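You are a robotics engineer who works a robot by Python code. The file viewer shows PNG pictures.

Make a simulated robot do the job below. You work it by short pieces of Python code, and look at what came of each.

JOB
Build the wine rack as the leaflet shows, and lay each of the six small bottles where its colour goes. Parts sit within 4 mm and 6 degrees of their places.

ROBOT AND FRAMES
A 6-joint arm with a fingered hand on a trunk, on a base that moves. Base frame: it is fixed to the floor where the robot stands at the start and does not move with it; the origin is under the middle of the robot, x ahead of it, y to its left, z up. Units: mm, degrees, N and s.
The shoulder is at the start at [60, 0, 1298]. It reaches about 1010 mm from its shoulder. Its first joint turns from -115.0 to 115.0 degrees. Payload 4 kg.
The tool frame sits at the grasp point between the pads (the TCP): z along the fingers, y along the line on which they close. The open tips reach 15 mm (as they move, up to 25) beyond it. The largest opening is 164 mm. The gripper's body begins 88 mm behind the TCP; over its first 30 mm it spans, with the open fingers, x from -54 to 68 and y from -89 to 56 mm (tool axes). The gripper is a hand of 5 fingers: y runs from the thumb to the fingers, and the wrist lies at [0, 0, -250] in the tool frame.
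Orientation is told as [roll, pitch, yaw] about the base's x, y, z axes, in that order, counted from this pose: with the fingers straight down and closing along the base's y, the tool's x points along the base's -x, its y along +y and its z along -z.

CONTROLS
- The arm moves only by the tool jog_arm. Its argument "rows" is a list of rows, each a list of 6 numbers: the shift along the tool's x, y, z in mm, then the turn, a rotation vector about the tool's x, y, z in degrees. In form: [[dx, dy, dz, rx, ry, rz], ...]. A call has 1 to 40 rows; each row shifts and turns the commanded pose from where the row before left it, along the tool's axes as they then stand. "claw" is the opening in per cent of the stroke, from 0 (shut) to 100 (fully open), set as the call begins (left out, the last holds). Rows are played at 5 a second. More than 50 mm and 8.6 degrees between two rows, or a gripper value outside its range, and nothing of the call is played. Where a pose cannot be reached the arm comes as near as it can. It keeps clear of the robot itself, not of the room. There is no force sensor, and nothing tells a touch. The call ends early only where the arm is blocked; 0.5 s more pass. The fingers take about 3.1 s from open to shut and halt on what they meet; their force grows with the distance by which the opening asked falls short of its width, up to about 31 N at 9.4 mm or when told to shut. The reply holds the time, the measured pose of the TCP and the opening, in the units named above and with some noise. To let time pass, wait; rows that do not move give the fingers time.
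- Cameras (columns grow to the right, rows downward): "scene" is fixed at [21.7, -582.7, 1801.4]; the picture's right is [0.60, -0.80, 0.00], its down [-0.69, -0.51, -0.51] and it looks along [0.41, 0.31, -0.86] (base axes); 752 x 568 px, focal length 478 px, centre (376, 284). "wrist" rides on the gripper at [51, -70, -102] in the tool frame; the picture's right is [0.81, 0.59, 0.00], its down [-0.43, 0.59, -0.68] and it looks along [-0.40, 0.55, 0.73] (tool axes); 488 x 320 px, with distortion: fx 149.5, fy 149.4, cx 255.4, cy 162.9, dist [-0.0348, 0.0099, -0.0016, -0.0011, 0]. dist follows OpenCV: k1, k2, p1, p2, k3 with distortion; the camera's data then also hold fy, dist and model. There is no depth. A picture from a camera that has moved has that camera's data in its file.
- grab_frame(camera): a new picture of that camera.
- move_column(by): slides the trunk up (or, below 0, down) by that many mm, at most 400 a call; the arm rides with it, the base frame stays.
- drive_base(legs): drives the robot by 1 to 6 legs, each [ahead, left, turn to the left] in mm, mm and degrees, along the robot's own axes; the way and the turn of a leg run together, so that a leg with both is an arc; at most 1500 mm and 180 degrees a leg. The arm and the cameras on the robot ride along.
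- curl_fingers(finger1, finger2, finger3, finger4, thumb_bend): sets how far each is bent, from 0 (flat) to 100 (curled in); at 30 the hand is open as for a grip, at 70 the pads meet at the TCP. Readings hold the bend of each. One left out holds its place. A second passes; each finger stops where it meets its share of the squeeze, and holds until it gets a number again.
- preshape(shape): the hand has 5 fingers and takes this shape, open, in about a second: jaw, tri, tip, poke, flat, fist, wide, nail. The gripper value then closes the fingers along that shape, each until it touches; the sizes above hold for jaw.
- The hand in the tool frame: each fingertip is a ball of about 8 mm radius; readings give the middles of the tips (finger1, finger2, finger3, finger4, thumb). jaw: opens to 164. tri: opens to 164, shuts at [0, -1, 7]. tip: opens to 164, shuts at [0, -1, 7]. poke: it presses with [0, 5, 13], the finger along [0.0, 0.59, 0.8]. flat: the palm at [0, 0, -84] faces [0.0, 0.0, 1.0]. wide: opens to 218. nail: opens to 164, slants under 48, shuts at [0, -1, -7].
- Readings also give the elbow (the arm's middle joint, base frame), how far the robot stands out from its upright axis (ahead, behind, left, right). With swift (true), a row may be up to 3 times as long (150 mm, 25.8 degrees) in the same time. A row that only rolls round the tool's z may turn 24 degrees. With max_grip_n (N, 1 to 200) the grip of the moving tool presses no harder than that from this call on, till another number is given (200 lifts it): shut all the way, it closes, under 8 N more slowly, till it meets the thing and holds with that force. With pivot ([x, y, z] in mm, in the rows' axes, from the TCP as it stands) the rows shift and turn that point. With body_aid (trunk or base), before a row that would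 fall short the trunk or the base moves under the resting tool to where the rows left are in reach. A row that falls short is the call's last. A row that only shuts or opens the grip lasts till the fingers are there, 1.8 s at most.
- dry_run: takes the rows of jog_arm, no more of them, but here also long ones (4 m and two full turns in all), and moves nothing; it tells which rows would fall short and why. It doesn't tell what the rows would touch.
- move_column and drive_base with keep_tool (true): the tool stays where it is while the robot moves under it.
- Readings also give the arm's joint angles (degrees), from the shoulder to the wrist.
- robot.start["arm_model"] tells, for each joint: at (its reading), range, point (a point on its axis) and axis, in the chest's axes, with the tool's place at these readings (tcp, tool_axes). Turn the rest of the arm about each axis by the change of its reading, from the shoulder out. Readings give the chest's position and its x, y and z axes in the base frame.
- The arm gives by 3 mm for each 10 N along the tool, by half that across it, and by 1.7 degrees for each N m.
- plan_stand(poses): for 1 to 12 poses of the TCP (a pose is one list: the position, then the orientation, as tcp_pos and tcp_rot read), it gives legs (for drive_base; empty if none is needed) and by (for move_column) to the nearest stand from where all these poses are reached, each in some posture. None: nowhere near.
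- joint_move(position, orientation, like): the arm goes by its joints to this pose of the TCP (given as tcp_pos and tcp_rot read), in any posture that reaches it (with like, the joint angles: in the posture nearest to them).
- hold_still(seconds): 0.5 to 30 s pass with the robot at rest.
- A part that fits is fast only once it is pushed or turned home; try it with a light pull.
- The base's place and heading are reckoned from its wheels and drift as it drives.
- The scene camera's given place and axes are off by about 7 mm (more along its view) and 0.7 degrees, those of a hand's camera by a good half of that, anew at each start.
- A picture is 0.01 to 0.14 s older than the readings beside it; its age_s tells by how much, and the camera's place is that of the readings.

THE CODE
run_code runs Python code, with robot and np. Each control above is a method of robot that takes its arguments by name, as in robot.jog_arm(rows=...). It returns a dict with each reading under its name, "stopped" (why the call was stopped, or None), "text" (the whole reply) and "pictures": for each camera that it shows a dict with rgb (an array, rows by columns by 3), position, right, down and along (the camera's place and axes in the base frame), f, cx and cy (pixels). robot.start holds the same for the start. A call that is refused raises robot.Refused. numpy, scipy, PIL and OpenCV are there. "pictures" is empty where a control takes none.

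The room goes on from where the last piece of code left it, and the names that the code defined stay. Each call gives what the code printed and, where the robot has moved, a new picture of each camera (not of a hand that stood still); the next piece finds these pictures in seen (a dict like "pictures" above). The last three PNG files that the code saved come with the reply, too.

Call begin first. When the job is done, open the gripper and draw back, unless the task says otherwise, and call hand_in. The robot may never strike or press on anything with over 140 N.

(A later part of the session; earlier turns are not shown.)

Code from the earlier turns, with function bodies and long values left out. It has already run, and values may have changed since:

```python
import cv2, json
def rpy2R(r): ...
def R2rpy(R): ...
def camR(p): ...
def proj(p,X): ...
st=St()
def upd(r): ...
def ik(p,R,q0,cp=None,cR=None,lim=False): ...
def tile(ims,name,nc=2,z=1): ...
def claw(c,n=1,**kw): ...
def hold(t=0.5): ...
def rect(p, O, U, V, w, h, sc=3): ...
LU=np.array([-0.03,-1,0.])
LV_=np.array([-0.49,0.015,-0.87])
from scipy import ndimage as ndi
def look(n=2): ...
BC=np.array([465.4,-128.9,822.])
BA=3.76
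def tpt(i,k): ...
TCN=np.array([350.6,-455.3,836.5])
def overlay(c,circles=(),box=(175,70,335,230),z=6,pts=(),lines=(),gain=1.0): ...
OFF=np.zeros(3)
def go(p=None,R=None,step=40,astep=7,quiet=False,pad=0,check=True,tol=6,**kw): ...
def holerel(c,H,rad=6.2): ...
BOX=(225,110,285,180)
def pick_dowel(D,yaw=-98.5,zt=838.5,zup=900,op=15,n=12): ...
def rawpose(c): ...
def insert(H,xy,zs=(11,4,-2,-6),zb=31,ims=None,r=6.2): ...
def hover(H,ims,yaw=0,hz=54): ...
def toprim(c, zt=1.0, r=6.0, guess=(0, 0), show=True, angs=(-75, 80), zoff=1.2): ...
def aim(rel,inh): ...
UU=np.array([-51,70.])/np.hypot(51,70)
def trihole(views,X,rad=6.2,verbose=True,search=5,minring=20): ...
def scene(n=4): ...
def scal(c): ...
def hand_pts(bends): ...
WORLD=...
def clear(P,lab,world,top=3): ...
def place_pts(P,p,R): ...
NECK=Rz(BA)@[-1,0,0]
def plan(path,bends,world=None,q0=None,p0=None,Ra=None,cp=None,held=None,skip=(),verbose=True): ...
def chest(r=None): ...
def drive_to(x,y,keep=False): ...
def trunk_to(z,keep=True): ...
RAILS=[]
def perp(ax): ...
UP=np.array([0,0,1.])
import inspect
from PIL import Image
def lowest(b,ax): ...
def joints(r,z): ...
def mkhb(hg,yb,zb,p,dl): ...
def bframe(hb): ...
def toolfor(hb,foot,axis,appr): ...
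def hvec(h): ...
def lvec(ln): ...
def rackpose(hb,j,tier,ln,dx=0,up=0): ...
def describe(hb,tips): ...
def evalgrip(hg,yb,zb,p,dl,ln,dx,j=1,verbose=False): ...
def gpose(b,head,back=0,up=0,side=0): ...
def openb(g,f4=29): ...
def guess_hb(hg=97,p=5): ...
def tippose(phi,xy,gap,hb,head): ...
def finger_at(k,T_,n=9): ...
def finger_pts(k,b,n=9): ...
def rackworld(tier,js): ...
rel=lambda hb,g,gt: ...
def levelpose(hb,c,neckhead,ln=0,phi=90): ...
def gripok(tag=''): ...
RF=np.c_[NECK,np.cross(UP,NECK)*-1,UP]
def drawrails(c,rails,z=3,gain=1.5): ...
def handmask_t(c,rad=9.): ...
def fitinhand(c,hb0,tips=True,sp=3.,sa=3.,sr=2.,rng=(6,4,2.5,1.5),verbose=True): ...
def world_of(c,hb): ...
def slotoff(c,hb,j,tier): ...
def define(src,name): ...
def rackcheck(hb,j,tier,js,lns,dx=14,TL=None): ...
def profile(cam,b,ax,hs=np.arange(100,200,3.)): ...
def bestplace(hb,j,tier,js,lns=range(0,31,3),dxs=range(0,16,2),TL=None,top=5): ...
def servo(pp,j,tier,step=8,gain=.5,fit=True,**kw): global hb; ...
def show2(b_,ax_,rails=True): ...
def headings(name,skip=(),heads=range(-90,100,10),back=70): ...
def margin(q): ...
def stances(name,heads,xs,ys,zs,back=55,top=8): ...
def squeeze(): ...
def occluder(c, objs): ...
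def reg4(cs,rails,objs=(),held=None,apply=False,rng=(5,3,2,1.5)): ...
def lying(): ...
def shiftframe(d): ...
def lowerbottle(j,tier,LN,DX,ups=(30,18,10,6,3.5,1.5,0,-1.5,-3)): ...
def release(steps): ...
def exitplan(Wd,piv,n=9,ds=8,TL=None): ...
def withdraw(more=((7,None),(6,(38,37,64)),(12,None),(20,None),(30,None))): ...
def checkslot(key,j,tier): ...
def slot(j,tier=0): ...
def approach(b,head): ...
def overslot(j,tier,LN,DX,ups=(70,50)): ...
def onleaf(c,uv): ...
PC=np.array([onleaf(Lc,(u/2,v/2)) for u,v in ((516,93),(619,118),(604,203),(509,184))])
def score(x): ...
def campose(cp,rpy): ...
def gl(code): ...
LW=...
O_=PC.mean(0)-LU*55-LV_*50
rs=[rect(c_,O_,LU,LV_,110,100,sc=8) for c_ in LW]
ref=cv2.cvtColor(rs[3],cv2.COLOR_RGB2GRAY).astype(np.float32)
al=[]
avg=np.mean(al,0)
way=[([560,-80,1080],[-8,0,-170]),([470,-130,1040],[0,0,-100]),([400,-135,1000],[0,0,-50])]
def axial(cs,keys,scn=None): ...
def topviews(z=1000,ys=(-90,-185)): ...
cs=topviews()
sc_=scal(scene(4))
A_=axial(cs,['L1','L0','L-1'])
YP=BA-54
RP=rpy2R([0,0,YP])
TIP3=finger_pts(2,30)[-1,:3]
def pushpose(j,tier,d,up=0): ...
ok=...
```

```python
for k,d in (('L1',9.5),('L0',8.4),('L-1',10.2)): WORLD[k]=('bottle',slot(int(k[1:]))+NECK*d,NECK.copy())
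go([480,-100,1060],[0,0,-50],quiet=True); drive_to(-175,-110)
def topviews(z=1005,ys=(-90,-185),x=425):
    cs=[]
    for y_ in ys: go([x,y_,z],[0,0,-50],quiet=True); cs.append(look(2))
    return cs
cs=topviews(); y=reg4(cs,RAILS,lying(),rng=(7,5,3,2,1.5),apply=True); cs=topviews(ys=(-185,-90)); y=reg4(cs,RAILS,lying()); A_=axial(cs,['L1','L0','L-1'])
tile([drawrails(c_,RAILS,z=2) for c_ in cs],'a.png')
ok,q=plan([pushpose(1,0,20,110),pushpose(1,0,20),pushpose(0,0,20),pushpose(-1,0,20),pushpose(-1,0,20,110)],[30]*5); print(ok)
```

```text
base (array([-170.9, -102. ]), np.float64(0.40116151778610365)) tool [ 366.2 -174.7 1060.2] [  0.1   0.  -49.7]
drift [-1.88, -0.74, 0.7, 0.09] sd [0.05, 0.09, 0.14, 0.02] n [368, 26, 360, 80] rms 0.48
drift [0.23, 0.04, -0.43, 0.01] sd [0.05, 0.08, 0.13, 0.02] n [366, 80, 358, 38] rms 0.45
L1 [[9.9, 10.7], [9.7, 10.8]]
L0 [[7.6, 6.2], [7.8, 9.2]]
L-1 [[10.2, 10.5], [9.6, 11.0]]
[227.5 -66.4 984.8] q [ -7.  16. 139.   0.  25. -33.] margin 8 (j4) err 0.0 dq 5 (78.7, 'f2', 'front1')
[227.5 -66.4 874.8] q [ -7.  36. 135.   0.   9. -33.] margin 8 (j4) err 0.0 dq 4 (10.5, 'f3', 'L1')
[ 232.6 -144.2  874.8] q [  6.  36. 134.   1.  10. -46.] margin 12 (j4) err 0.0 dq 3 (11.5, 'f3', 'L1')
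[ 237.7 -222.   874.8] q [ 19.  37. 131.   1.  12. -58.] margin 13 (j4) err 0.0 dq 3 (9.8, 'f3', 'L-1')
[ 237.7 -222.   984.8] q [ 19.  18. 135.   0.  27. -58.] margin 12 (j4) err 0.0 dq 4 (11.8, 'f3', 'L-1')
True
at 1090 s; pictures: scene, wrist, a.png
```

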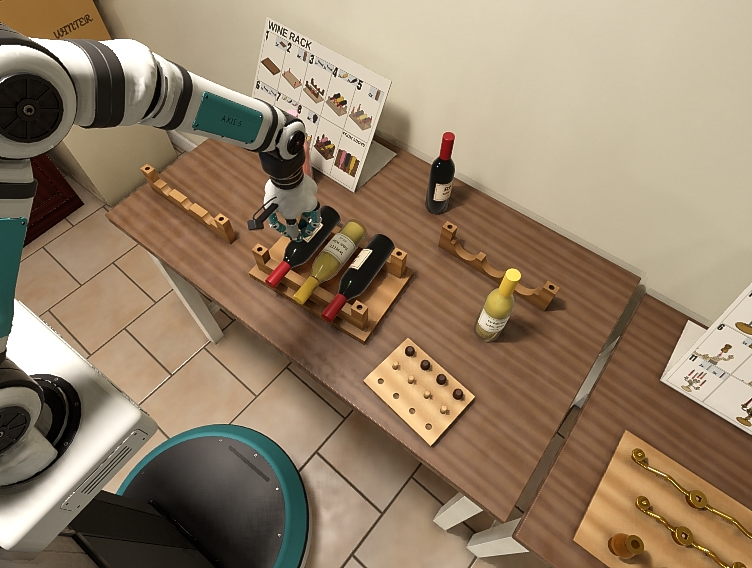

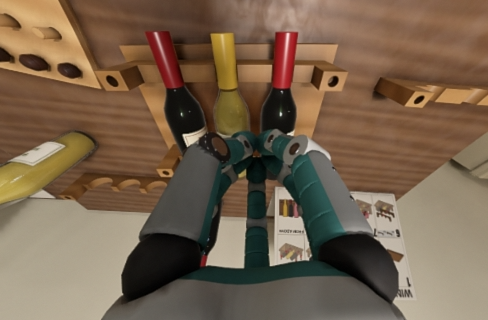

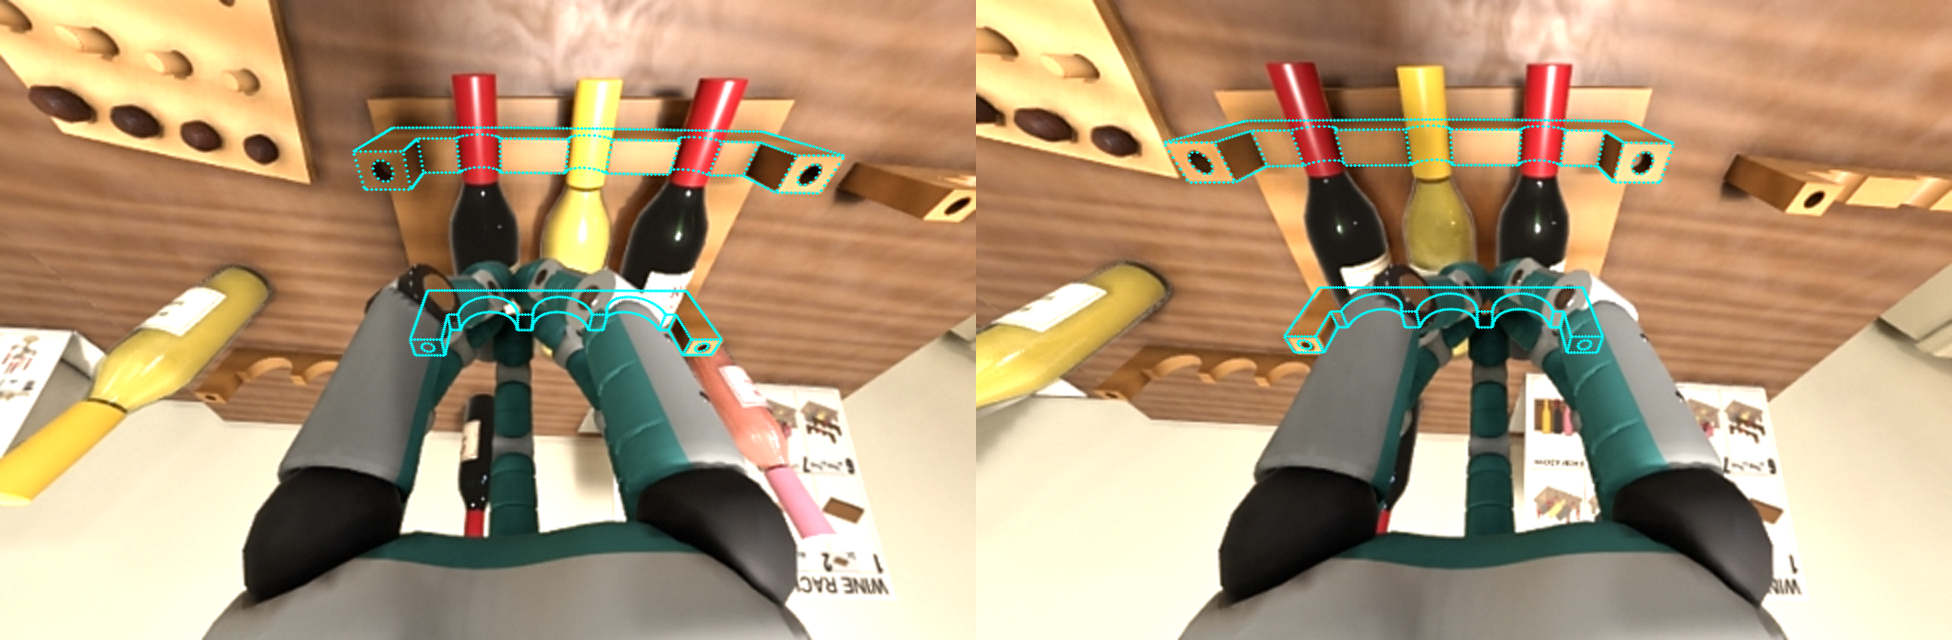

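```python
for k,d in (('L1',9.9),('L0',7.8),('L-1',10.)): WORLD[k]=('bottle',slot(int(k[1:]))+NECK*d,NECK.copy())
trunk_to(1215); claw(100,n=1); hold(2); print(st.r['fingertips'])
TIP3=np.array(st.r['fingertips'][2])
ok,q=plan([pushpose(1,0,22,110),pushpose(1,0,20),pushpose(0,0,20),pushpose(-1,0,20),pushpose(-1,0,20,110)],[30]*5); assert ok
def scenefoil(k): 
    s_=scal(scene(4)); st.s=s_; return axial([s_],[k])[k][0,1]
def tipat(j,tier):
    c=look(2); st.c=c; T_=c['tp']+c['tR']@np.array(c['tips'][2]); d=(T_-slot(j,tier))@RF-[247.8,0,0]; print('  tip face at',d,'tip in tool',np.array(c['tips'][2])-TIP3); return d
def nudge(j,tier,d0,stops=(2,)):
    k='LU'[tier]+str(j); go(*pushpose(j,tier,d0+8),step=12,quiet=True); d=tipat(j,tier); e=RF@(np.array([d0+8,0,0])-d); f0=scenefoil(k)
    for s in stops:
        p,R=pushpose(j,tier,s); go(p+e,R,step=1.5,quiet=True); d=tipat(j,tier); WORLD[k]=('bottle',slot(j,tier)+NECK*max(min(d[0],d0),-3),NECK.copy()); f=scenefoil(k); print(k,'scene says now at %.1f'%(d0+f-f0))
    return e,f0
go(*pushpose(1,0,22,110),quiet=True); go(*pushpose(1,0,20,20),step=15,quiet=True)
e1,f1=nudge(1,0,9.9,(6,2))
```

```text
chest [-172.6 -108.1 1216.3] tool moved [-2.7  0.5  0.2]
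[[85.1, -28.0, 6.8], [52.4, 73.5, 6.7], [-53.1, 73.1, 7.5], [-86.2, -27.9, 7.0], [-0.2, -89.6, 6.3]]
[225.6 -66.5 985.3] q [ -6.   9. 139.   0.  32. -33.] margin 8 (j4) err 0.0 dq 5 (79.5, 'f2', 'front1')
[227.6 -66.4 875.3] q [ -6.  29. 137.   0.  14. -33.] margin 8 (j4) err 0.0 dq 4 (10.0, 'f3', 'L1')
[ 232.8 -144.2  875.3] q [  7.  29. 136.   0.  15. -46.] margin 10 (j4) err 0.0 dq 3 (11.0, 'f3', 'L1')
[ 237.9 -222.   875.3] q [ 19.  30. 132.   0.  17. -58.] margin 12 (j4) err 0.0 dq 3 (9.9, 'f3', 'L-1')
[ 237.9 -222.   985.3] q [ 19.  12. 134.   0.  33. -58.] margin 13 (j4) err 0.0 dq 4 (12.1, 'f3', 'L-1')
  tip face at [17.5 -0.8 -1.6] tip in tool [0. 0. 0.]
L1 [[11.4, 11.7]]
  tip face at [7.7 0.7 0.4] tip in tool [ 1.1 -1.3 -0.3]
L1 [[11.1, 11.6]]
L1 scene says now at 9.9
  tip face at [2.9 0.3 0.4] tip in tool [-0.6 -0.5 -0.2]
L1 [[8.5, 5.4]]
L1 scene says now at 3.7
at 1106 s; pictures: scene, wrist
```

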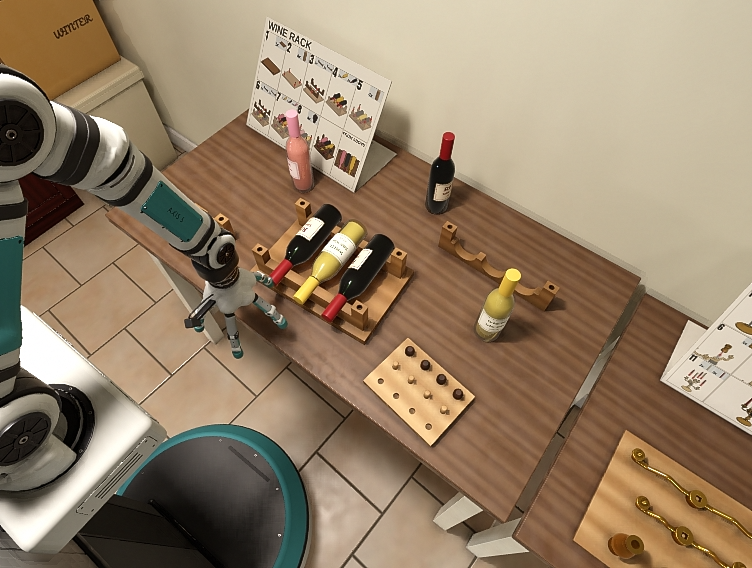

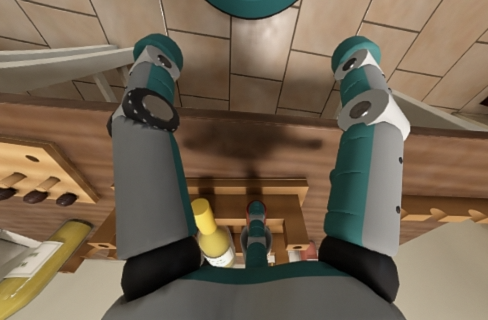

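```python
def finish(j,tier,d0,f0,rem):
    k='LU'[tier]+str(j)
    for i in range(3):
        if rem<.9: break
        go(st.p-NECK*(rem-.3),step=1.2,quiet=True); tipat(j,tier); WORLD[k]=('bottle',slot(j,tier)+NECK*1.,NECK.copy()); rem=d0+scenefoil(k)-f0; print(k,'now %.1f'%rem)
    WORLD[k]=('bottle',slot(j,tier)+NECK*rem,NECK.copy()); go(*pushpose(j,tier,24),step=6,quiet=True)
finish(1,0,9.9,f1,3.6)
def nudge2(j,tier,d0):
    k='LU'[tier]+str(j); go(*pushpose(j,tier,24),step=20,quiet=True); e,f0=nudge(j,tier,d0,(2,)); finish(j,tier,d0,f0,d0+scenefoil(k)-f0)
nudge2(0,0,7.8); nudge2(-1,0,10.)
go(*pushpose(-1,0,24,130),quiet=True); claw(4); hold(1.5)
cs=topviews(ys=(-185,-90)); y=reg4(cs,RAILS,lying()); A_=axial(cs,['L1','L0','L-1'])
tile([drawrails(c_,RAILS,z=2) for c_ in cs],'a.png')
```

```text
tip face at [ 1.6 -0.   0.5] tip in tool [ 0.5 -1.7 -0.3]
L1 [[5.0, 3.9]]
L1 now 2.1
  tip face at [-1.2  0.2  0.7] tip in tool [-0.3 -0.8 -0.2]
L1 [[1.2, 1.1]]
L1 now -0.7
  tip face at [15.6 -0.2 -1.1] tip in tool [ 0.9  0.3 -1.1]
L0 [[9.8, 11.1]]
  tip face at [4.9 1.6 0.4] tip in tool [ 1.8 -1.  -0.9]
L0 [[4.3, 6.8]]
L0 scene says now at 3.5
L0 [[4.3, 6.8]]
  tip face at [-2.7  0.1  0.8] tip in tool [-0.3  0.4 -1.1]
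L0 [[0.5, 2.5]]
L0 now -0.8
  tip face at [16.9 -0.1 -1.5] tip in tool [-0.3  0.4 -1.1]
L-1 [[12.5, 13.1]]
  tip face at [ 2.9 -0.7  1.2] tip in tool [ 0.2 -0.2 -1.9]
L-1 [[2.8, 6.8]]
L-1 scene says now at 3.6
L-1 [[2.7, 6.8]]
  tip face at [-0.3 -1.7  1.8] tip in tool [-0.2 -0.1 -1.3]
L-1 [[-0.8, 3.1]]
L-1 now -0.0
drift [0.22, -0.0, -1.17, -0.03] sd [0.04, 0.08, 0.13, 0.02] n [351, 95, 364, 42] rms 0.47
L1 [[-0.3, -0.0], [-0.2, 0.1]]
L0 [[-0.5, 0.2], [0.0, 0.6]]
L-1 [[0.5, 0.5], [-0.2, 0.8]]
at 1140 s; pictures: scene, wrist, a.png
```

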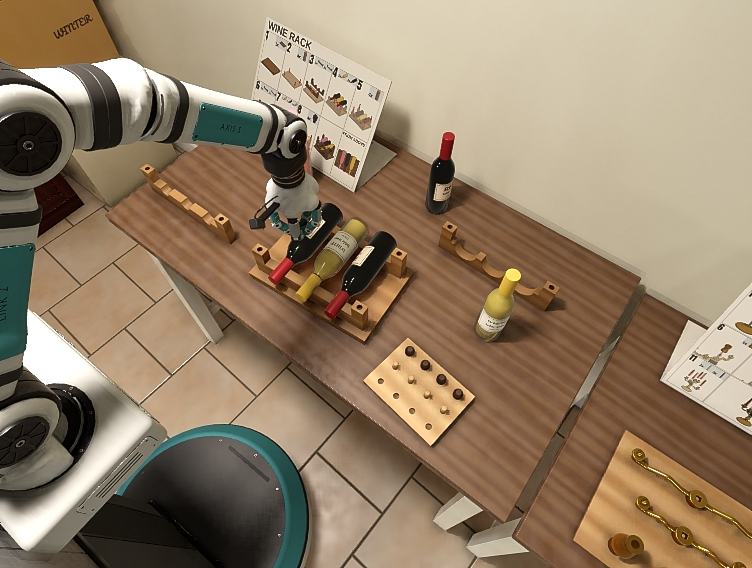

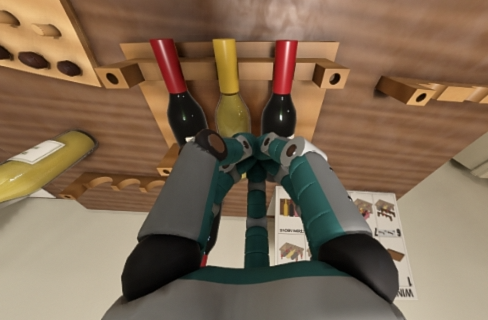

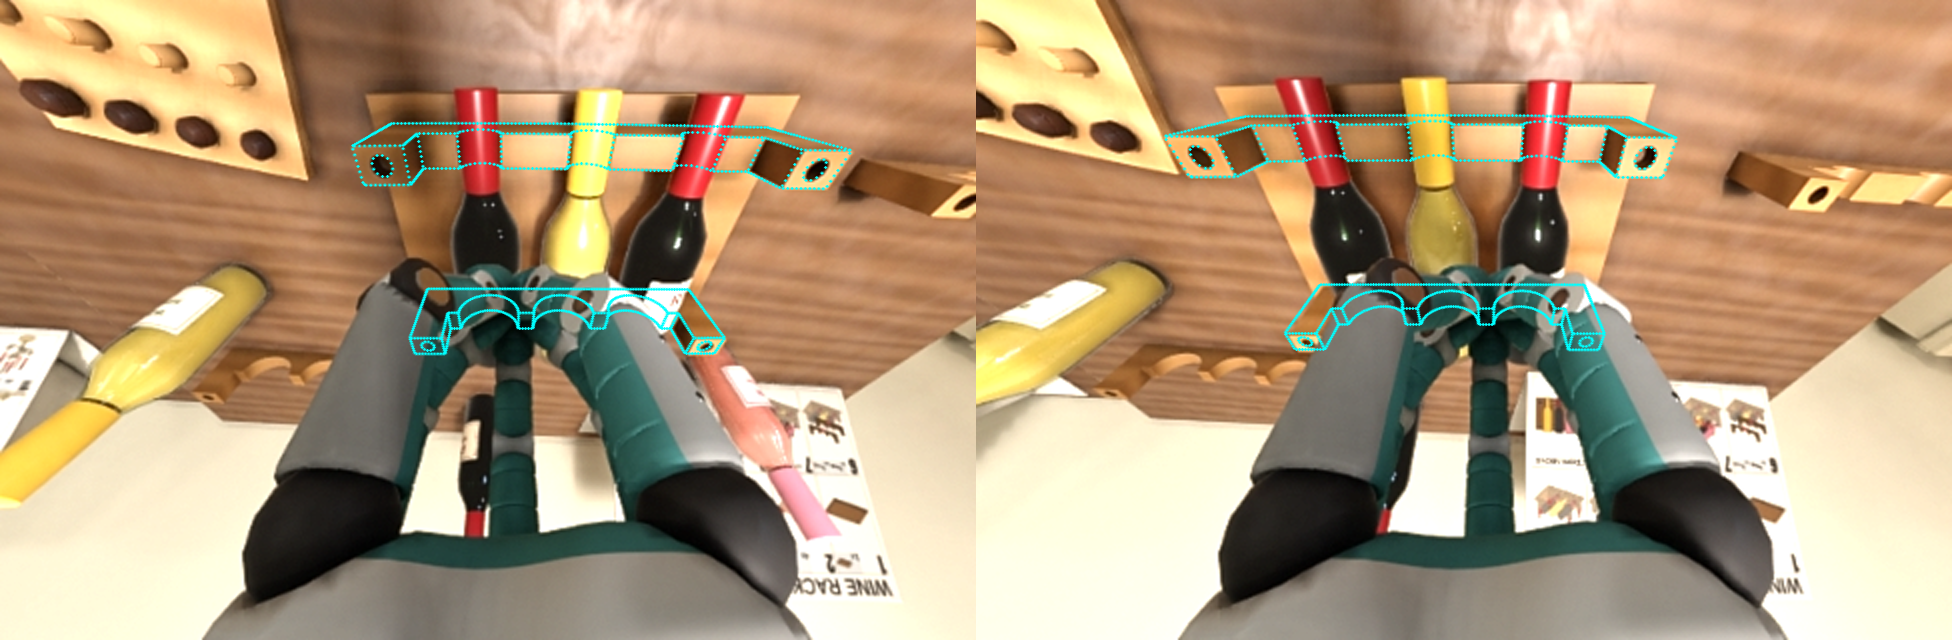

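```python
for k in ('L1','L0','L-1'): WORLD[k]=('bottle',slot(int(k[1:])),NECK.copy())
print(UU if 'UU' in globals() else None, OFF, BOX, RAILS)
```

```text
[-0.6  0.8] [0. 0. 0.] (225, 110, 285, 180) [('neck', array([ 387. , -133.2,  823.6]), array([[ 1. , -0.1, -0. ],
       [ 0.1,  1. ,  0. ],
       [ 0. , -0. ,  1. ]])), ('body', array([ 545.4, -123.6,  824.1]), array([[ 1. , -0.1, -0. ],
       [ 0.1,  1. , -0. ],
       [ 0. ,  0. ,  1. ]]))]
at 1140 s; pictures: none, as the robot has not moved
```

```python
POST={n:RAILS[i][1]+RAILS[i][2]@[0,y_,80] for n,i,y_ in (('FL',0,135),('FR',0,-135),('BL',1,135),('BR',1,-135))}; print(POST)
upd(robot.preshape(shape='tip')); claw(15,1); hold(1.5); print(st.r['fingertips'],st.r['grip_width'])
BT=list(np.array(st.r['fingertips']))
def trayviews():
    V=[]
    for p_,yw in (([345,-400,935],-98.5),([335,-480,935],-98.5),([345,-440,925],-50)):
        ok,_=plan([(p_,[0,0,yw])],BT,verbose=False); assert ok; go(p_,[0,0,yw],quiet=True); V.append(look(2))
    return V
go([370,-330,1005],[0,0,-80],quiet=True); TV2=trayviews()
for k in range(4):
    X=trihole(TV2,tpt(0,k)*[1,1,0]+[0,0,816.5]); print(k,tpt(0,k),None if X is None else X-tpt(0,k)*[1,1,0])
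tile([overlay(c_,[(tpt(1,k),4.8) for k in range(4)]+[(tpt(0,k)*[1,1,0]+[0,0,816.5],6.2) for k in range(4)],box=(100,0,420,200),z=3,gain=1.2) for c_ in TV2[:2]],'a.png')
```

```text
{'FL': array([377.8,   1.7, 903.3]), 'FR': array([ 395.9, -267.7,  903.9]), 'BL': array([535.7,  11. , 904.2]), 'BR': array([ 554.6, -258.3,  904. ])}
[[112.5, -36.3, -10.9], [11.8, 15.9, 6.6], [-11.8, 16.6, 5.4], [-112.5, -36.1, -11.2], [-0.5, -19.9, 6.5]] 25.1
[ 318.9 -381.7  814.6] [0.26, 0.15, 0.38]
0 [ 316.1 -381.9  836.5] [  2.9   0.2 814.6]
[ 312.7 -426.6  814.5] [0.22, 0.09, 0.34]
1 [ 309.4 -426.4  836.5] [  3.3  -0.2 814.5]
[ 305.9 -471.1  817.6] [0.23, 0.24]
2 [ 302.8 -470.9  836.5] [  3.1  -0.2 817.6]
[ 299.5 -515.   818.4] [0.18, 0.21]
3 [ 296.1 -515.4  836.5] [  3.4   0.4 818.4]
at 1154 s; pictures: scene, wrist, a.png
```

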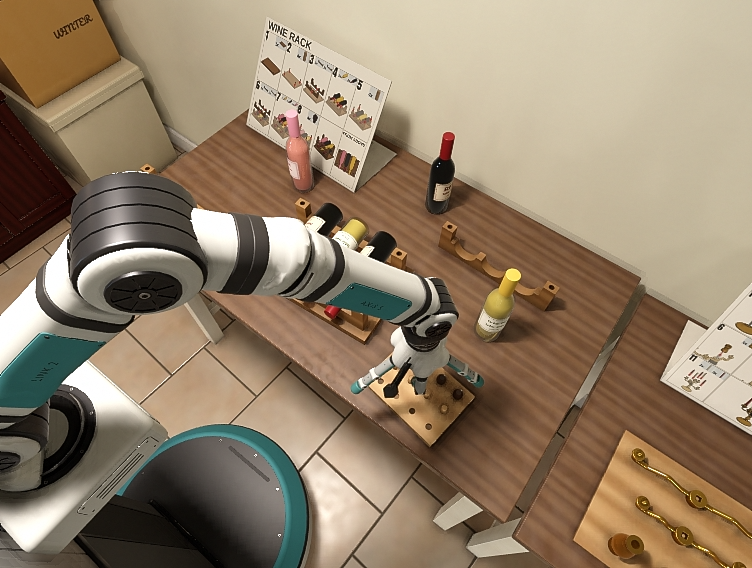

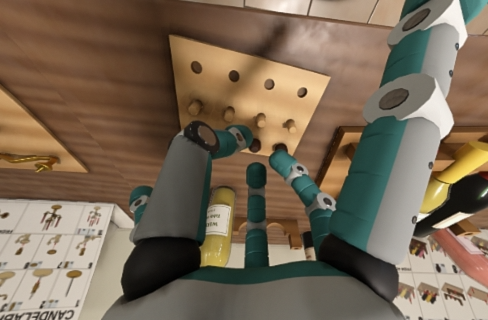

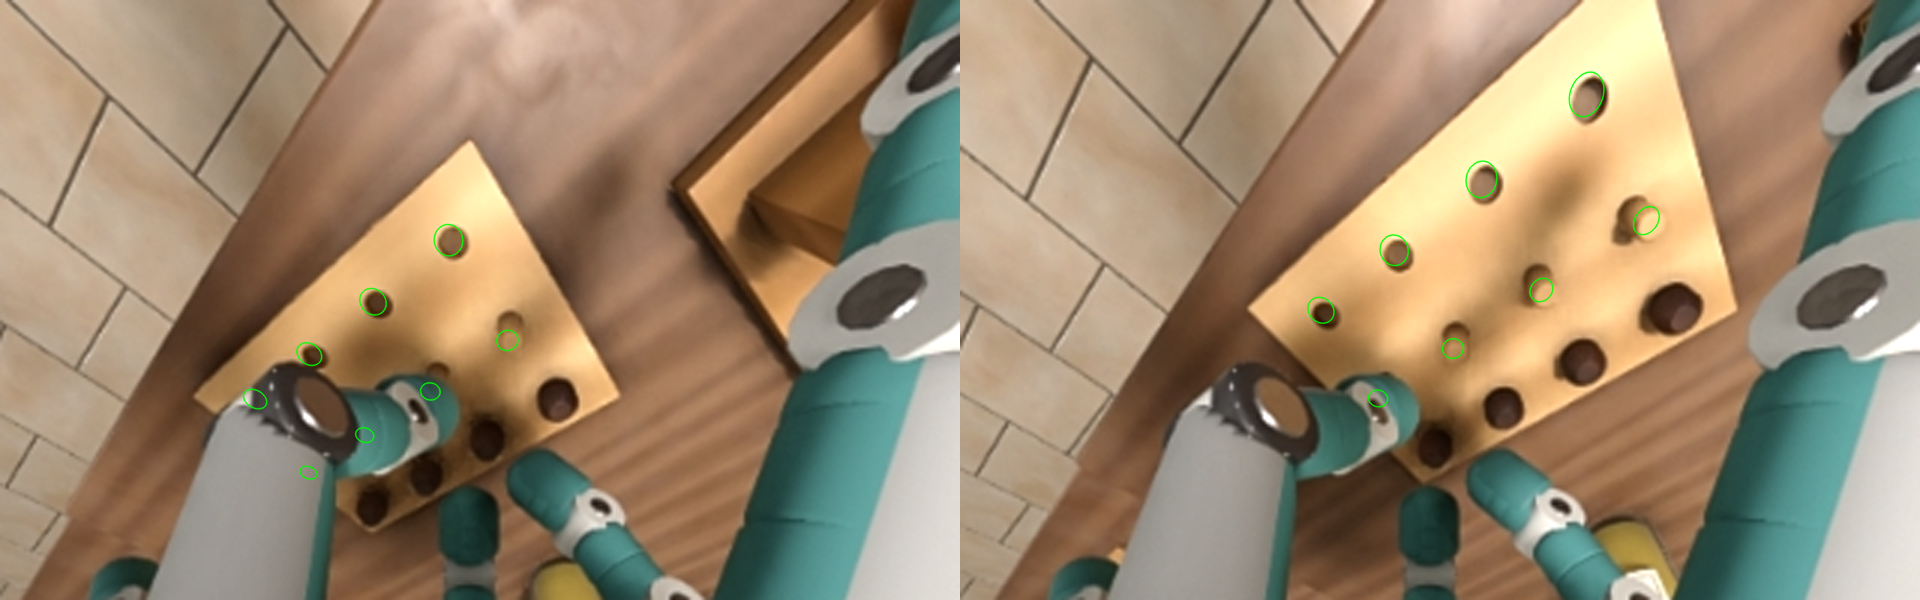

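```python
TCN=TCN+[3.1,0,0]
for k in ('tray','pegs1','pegs2'): WORLD[k]=('box',np.array(WORLD[k][1])+[3.1,0,0],*WORLD[k][2:])
Pt,labt=hand_pts(BT)
for n,H in POST.items():
    print(n,[(yw,clear(place_pts(Pt,H+[0,0,16],rpy2R([0,0,yw])),labt,{k:v for k,v in WORLD.items() if k not in('front1','back1')},1)[0]) for yw in (-98.5,-50,0)])
D=tpt(1,0); print(plan([([D[0],D[1],900],[0,0,-98.5]),([D[0],D[1],838.5],[0,0,-98.5])],BT,skip=('pegs1',)))
ims=pick_dowel(tpt(1,0),zup=900)
H=POST['FR']; YW=-98.5
go([st.p[0],st.p[1],985],quiet=True); rel_=hover(H,ims,YW); inh=toprim(look(2)); print(rel_,inh)
tile(ims,'a.png')
```

```text
FL [(-98.5, (41.5, 'f3', 'L1')), (-50, (36.7, 'f4', 'L0')), (0, (27.1, 'f4', 'L1'))]
FR [(-98.5, (43.6, 'f1', 'L0')), (-50, (37.2, 'f2', 'L-1')), (0, (38.7, 'f2', 'L-1'))]
BL [(-98.5, (25.7, 'f3', 'L1')), (-50, (26.9, 'th', 'L1')), (0, (21.8, 'th', 'L1'))]
BR [(-98.5, (28.1, 'f1', 'L0')), (-50, (22.1, 'f2', 'L-1')), (0, (23.6, 'f2', 'L-1'))]
[ 363.7 -388.5  900. ] q [ 31.  44.  99.   0.  38. -22.] margin 40 (j6) err 0.0 dq 6 (31.7, 'f1', 'front1')
[ 363.7 -388.5  838.5] q [ 31.  51.  96.   0.  33. -22.] margin 45 (j6) err 0.0 dq 3 (4.4, 'f3', 'pegs2')
(True, array([ 31. ,  51.1,   0. ,  96.2,   0.1,  32.6, -22.1]))
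at [ 364.4 -388.9  837.6]
width 8.2
[ 398.1 -267.9  957.2] [ 396.3 -268.3  903.9] r 6.3 rms 0.13 hole-tool [-0.7 -1.7 53.3]
top in hand [-0.91, 2.42] n 24 rms 0.14
[-0.7 -1.7 53.3] [-0.9  2.4]
at 1169 s; pictures: scene, wrist, a.png
```

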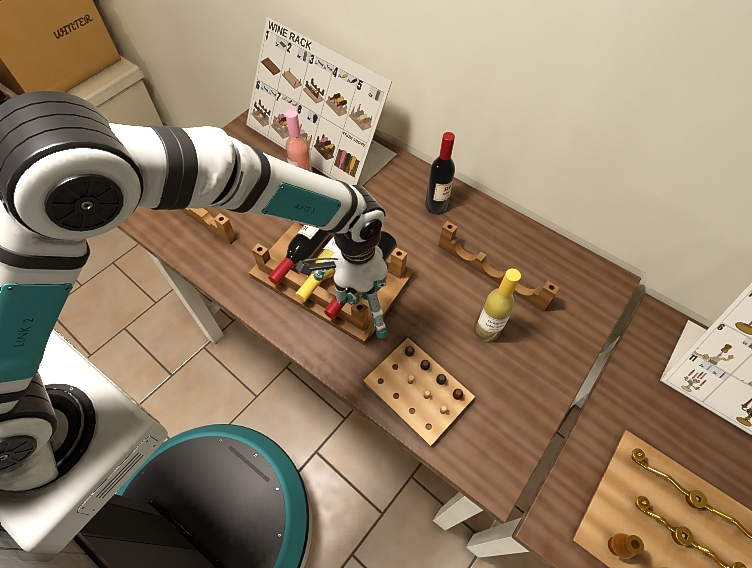

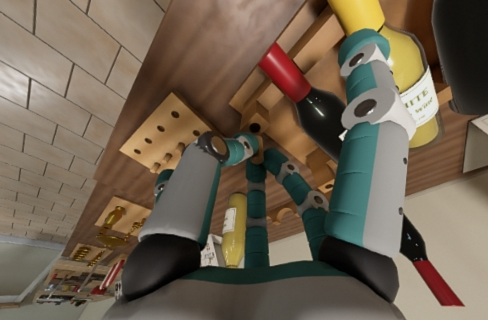

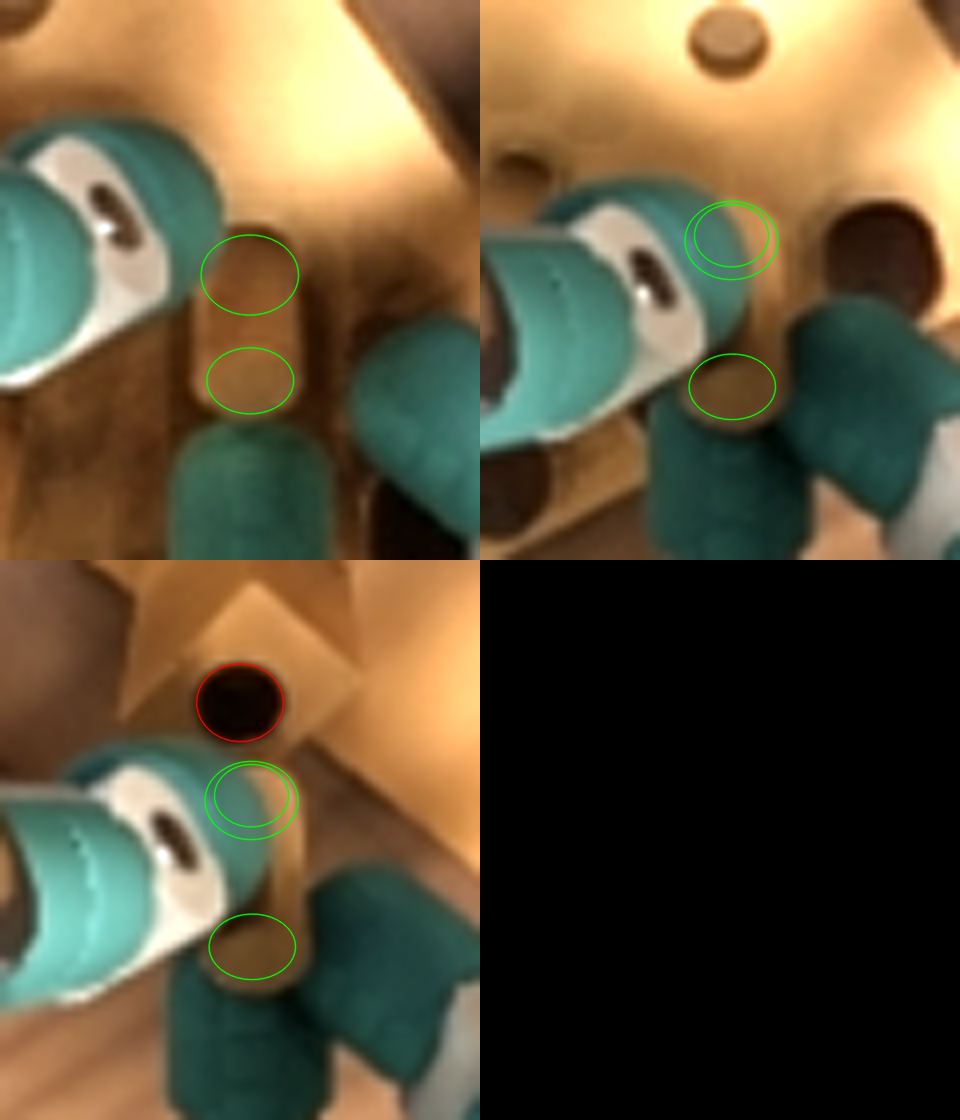

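```python
inh=inh-1.4*UU; xy=aim(rel_,inh); print(xy,st.p); Hh_=np.r_[st.c['tp'][:0],H]
go([xy[0],xy[1],H[2]+50],step=3,quiet=True); c=look(3); h=holerel(c,H); r2=c['tR'].T@(h['X']-c['tp']); print('hole-tool',r2,'want',inh)
xy=(xy+aim(r2,inh))/2; H=h['X']
ims=insert(H,xy); tile(ims,'a.png')
```

```text
[ 392.9 -267.9] [ 395.9 -267.7  957.9]
hole-tool [ 0.3  1.6 49. ] want [-0.1  1.3]
11 err [ 1.1 -0.3 -2.6] tips [  7.1   9.4   6.6  -6.6   9.2   7.    0.7 -11.4   5.8] 8.8
4 err [ 0.2 -0.9 -1.8] tips [  5.8  10.4   6.3  -6.1   8.9   6.    0.7 -11.4   5.8] 9.4
-2 err [ 0.5 -0.2 -1.6] tips [  7.    9.2   5.7  -6.    8.    6.7   0.7 -11.4   5.8] 9.2
-6 err [ 1.3 -1.3  2.1] tips [  6.1   8.8   6.   -6.    8.    6.7   0.7 -11.4   5.8] 9.2
at 1176 s; pictures: scene, wrist, a.png
```

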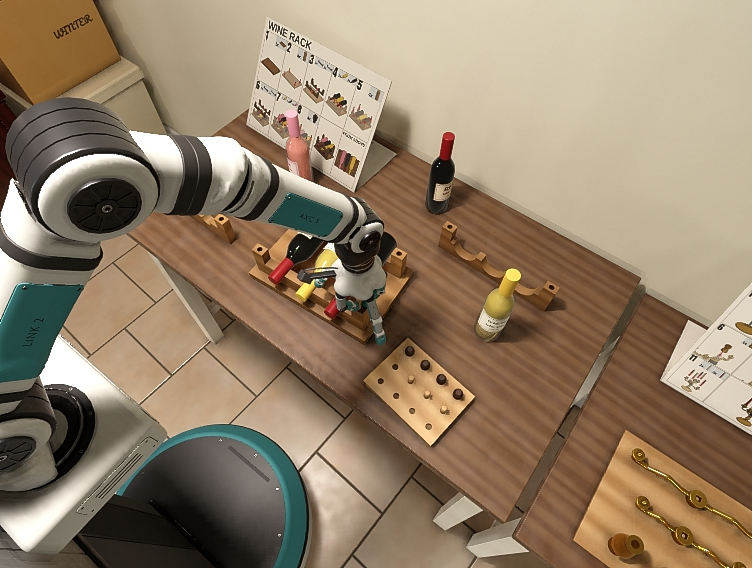

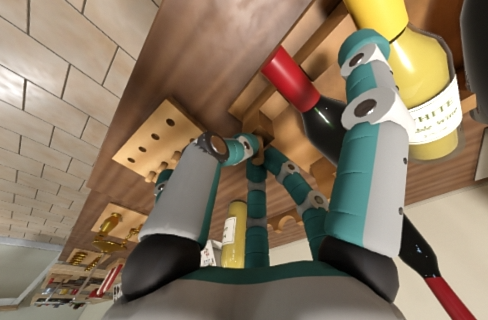

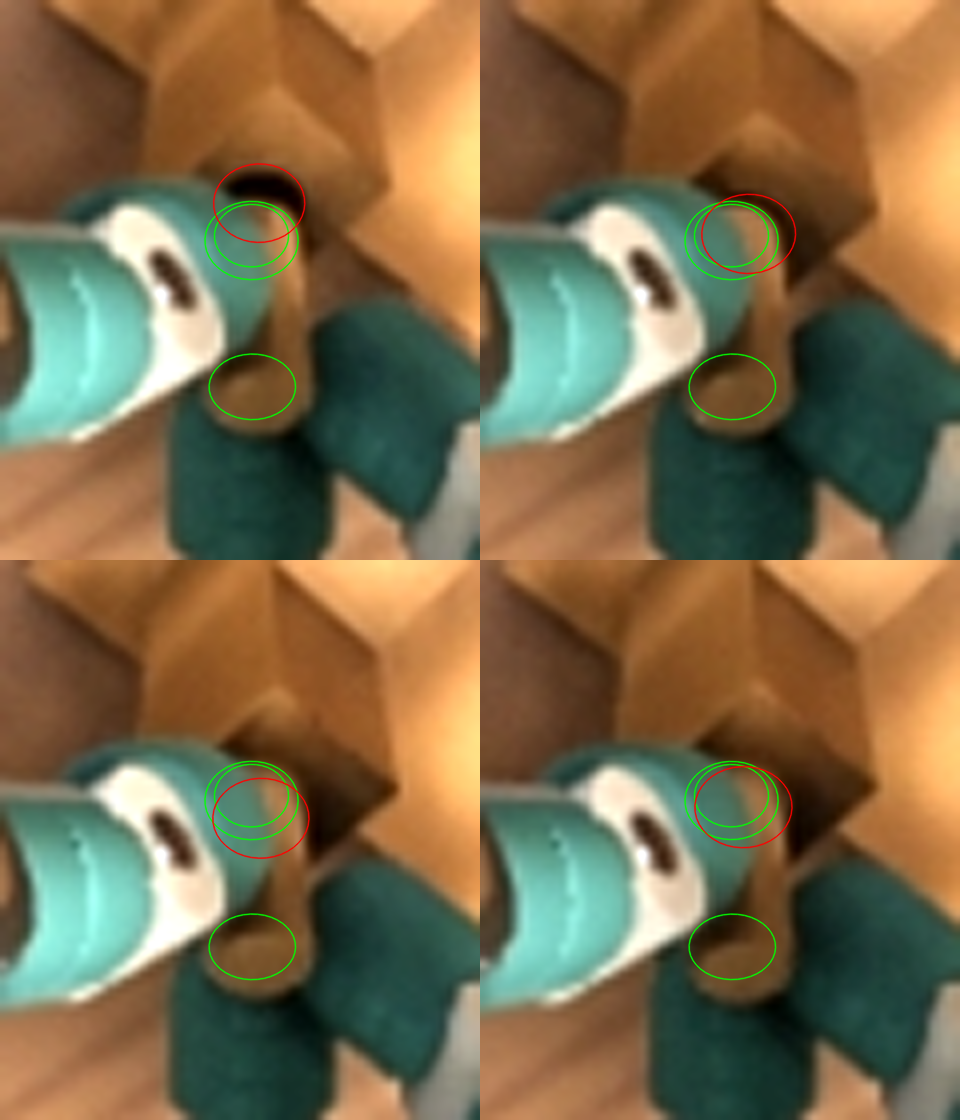

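```python
c=look(3); print(c['tp'],st.p,H); y=reg4([c],RAILS,lying()); tp_=c['tp']+y[:3]+np.cross([0,0,np.radians(y[3])],c['tp']-BC); print('tcp over hole',tp_-POST['FR'])
im1=drawrails(c,RAILS[:1],z=8,gain=2)[95*8:185*8,215*8:305*8]
go(st.p+[0,0,11],step=3,quiet=True); c=look(3); print(c['tp']-st.p); y=reg4([c],RAILS,lying()); tp_=c['tp']+y[:3]+np.cross([0,0,np.radians(y[3])],c['tp']-BC); print('tcp over hole',tp_-POST['FR'], c['tR'].T@(POST['FR']-tp_))
print(toprim(c),R2rpy(c['tR']))
im2=drawrails(c,RAILS[:1],z=8,gain=2)[95*8:185*8,215*8:305*8]
tile([im1,im2],'a.png')
```

```text
[ 395.  -268.8  932. ] [ 393.  -267.8  928.9] [ 395.9 -267.8  903.9]
drift [0.78, 0.15, -1.89, -0.18] sd [0.11, 0.11, 0.22, 0.07] n [141, 42] rms 0.49
tcp over hole [-0.6 -0.7 26.2]
[ 0.8 -0.4 -0.6]
drift [0.5, -0.83, -2.06, -0.2] sd [0.11, 0.12, 0.24, 0.07] n [145, 50] rms 0.52
tcp over hole [-2.  -1.  33.3] [ 1.3  1.9 33.3]
top in hand [-0.45, 1.99] n 24 rms 0.16
[-0.4  2. ] [ -0.1   0.1 -98.3]
at 1179 s; pictures: scene, wrist, a.png
```

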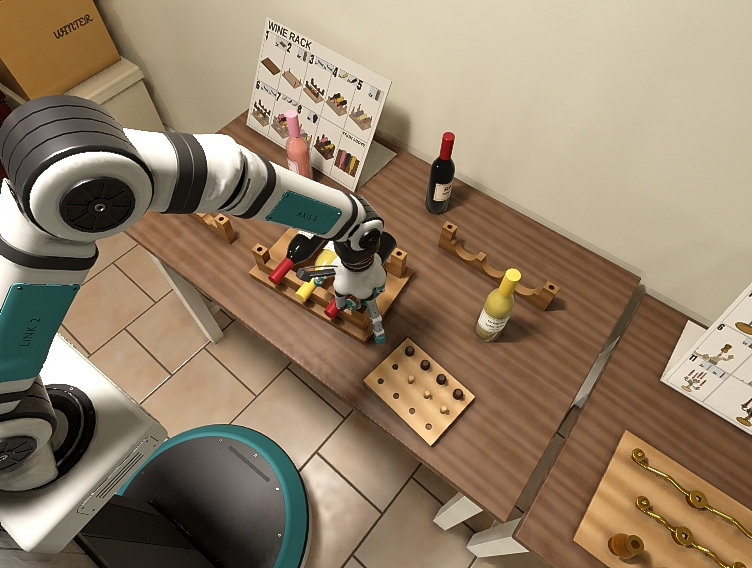

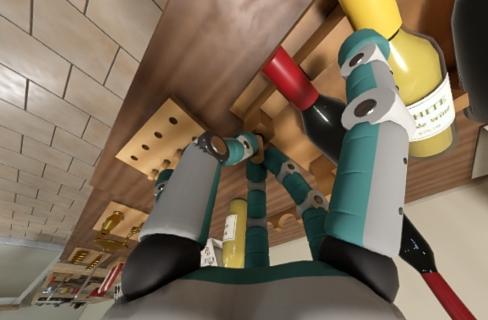

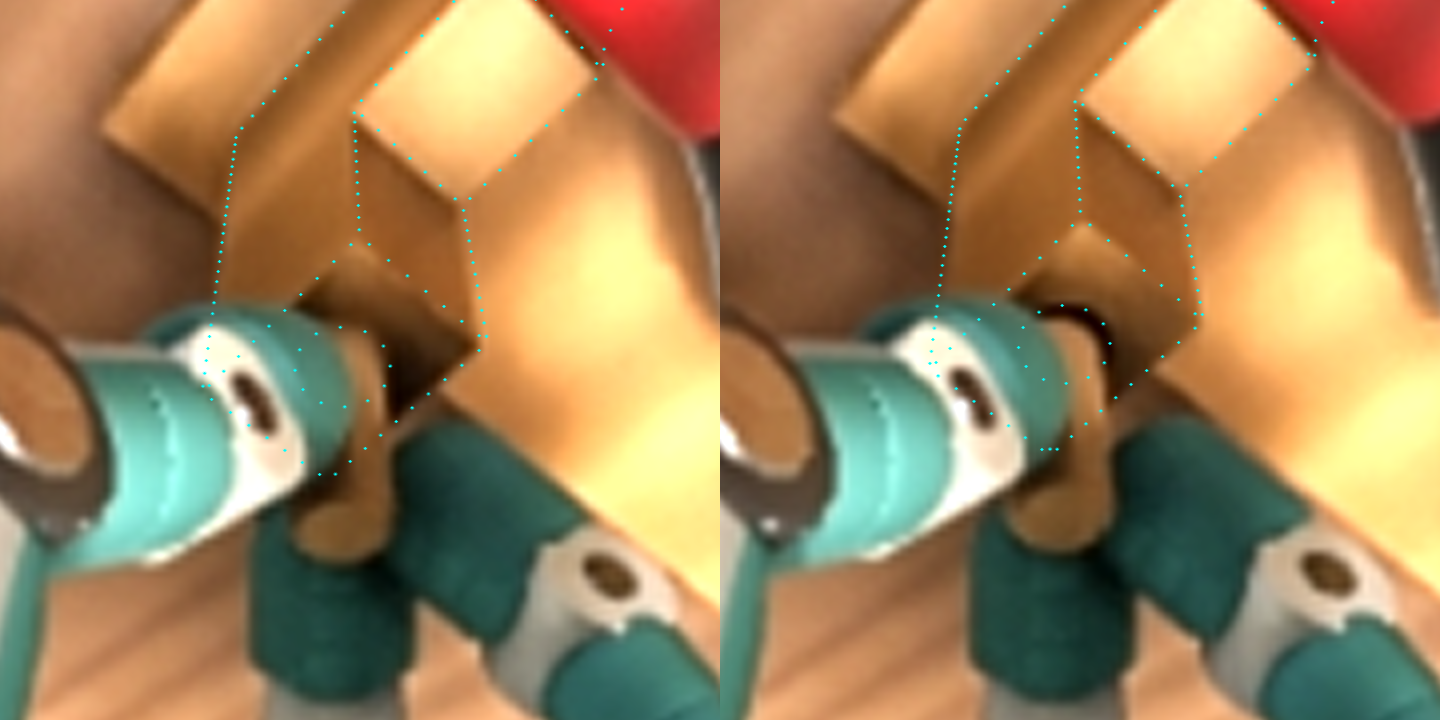

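```python
RT_=np.array([.81,.59]); d_=2.0*UU+.6*RT_; xy=(st.p+st.R@np.r_[d_,0])[:2]
def insert(H,xy,zs=(4,1,-2,-4.5,-7),zb=31,ims=None,r=6.2,e0=None):
    ims=[] if ims is None else ims; E=[]; okk=True
    for d in zs:
        go([xy[0],xy[1],H[2]+zb+d],step=2,quiet=True); c=look(2); e=rawpose(c)-st.p
        print(d,'err',e,'tips',c['tips'][[1,2,4]].ravel(),st.r['grip_width'])
        ims.append(overlay(c,[(H,r,(255,0,0))],box=BOX,z=6,gain=2.2))
        if d>0: E.append(e[2])
        elif e[2]>(np.mean(E) if e0 is None else e0)+2.3: print('resists'); okk=False; break
    st.inok=okk; return ims
ims=insert(H,xy,e0=-1.2); tile(ims,'a.png')
```

```text
4 err [ 0.6 -1.9 -1.1] tips [  7.1  10.4   7.3  -6.    9.    6.2   0.7 -11.4   5.8] 8.0
1 err [ 1.3 -1.8 -0.6] tips [  7.1  10.4   7.3  -6.    9.    6.2   0.7 -11.4   5.8] 8.0
-2 err [ 1.2 -0.8 -0.6] tips [  7.1  10.4   7.3  -7.3   8.    6.5   0.7 -11.4   5.8] 9.2
-4.5 err [ 1.4 -1.2  0.3] tips [  6.8   9.5   5.8  -5.9   7.6   5.8   0.7 -10.7   5.2] 10.4
-7 err [ 3.1 -1.5  1.4] tips [  6.8   9.5   5.8  -6.7   8.7   6.    0.7 -10.7   5.2] 10.4
resists
at 1186 s; pictures: scene, wrist, a.png
```

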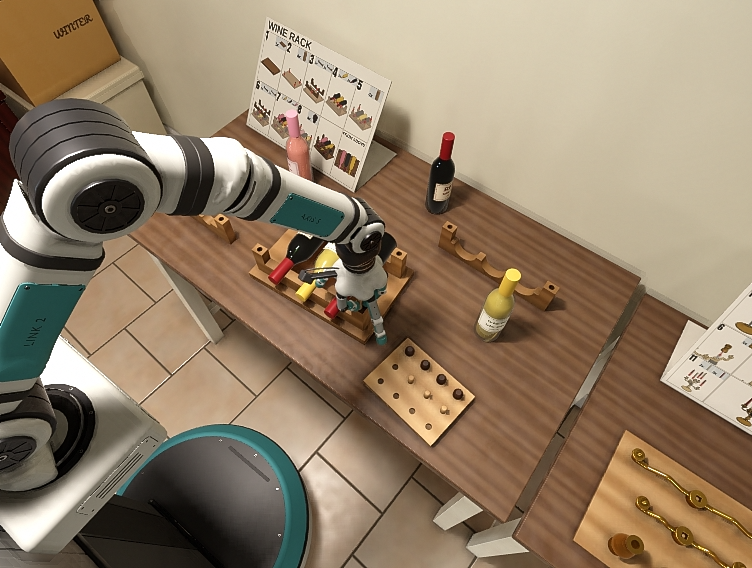

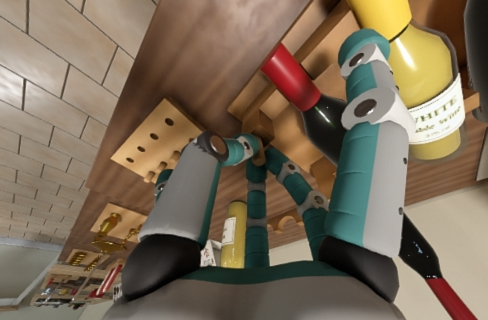

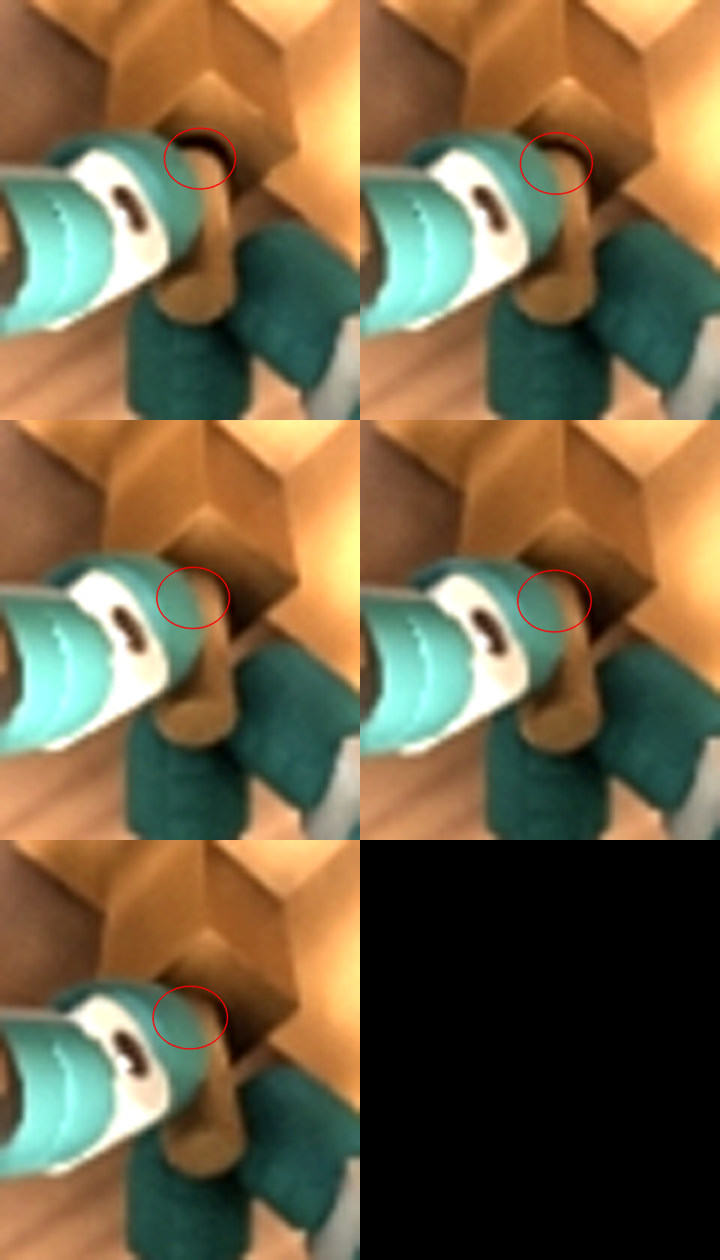

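```python
def zoom(c,box=(235,118,280,170),z=14,gain=2.4,circ=()): return overlay(c,list(circ),box=box,z=z,gain=gain)
I_=[zoom(look(4))]
go(st.p+[0,0,2.2],step=2,quiet=True); c=look(4); I_.append(zoom(c)); print(rawpose(c)-st.p,rawpose(c)-H)
go(st.p+st.R@[0,-2.5,0],step=1,quiet=True); c=look(4); I_.append(zoom(c)); print(rawpose(c)-st.p,rawpose(c)-H,c['tips'][[1,2,4]].ravel())
Image.fromarray(np.concatenate(I_,1)).save('a.png')
```

```text
[1.9 0.1 0.2] [ 0.9 -0.9 26.4]
[ 1.8 -0.3  1. ] [-1.6 -0.8 27.2] [  6.1   9.4   5.9  -5.8   8.4   6.   -0.4 -11.9   6.3]
at 1190 s; pictures: scene, wrist, a.png
```

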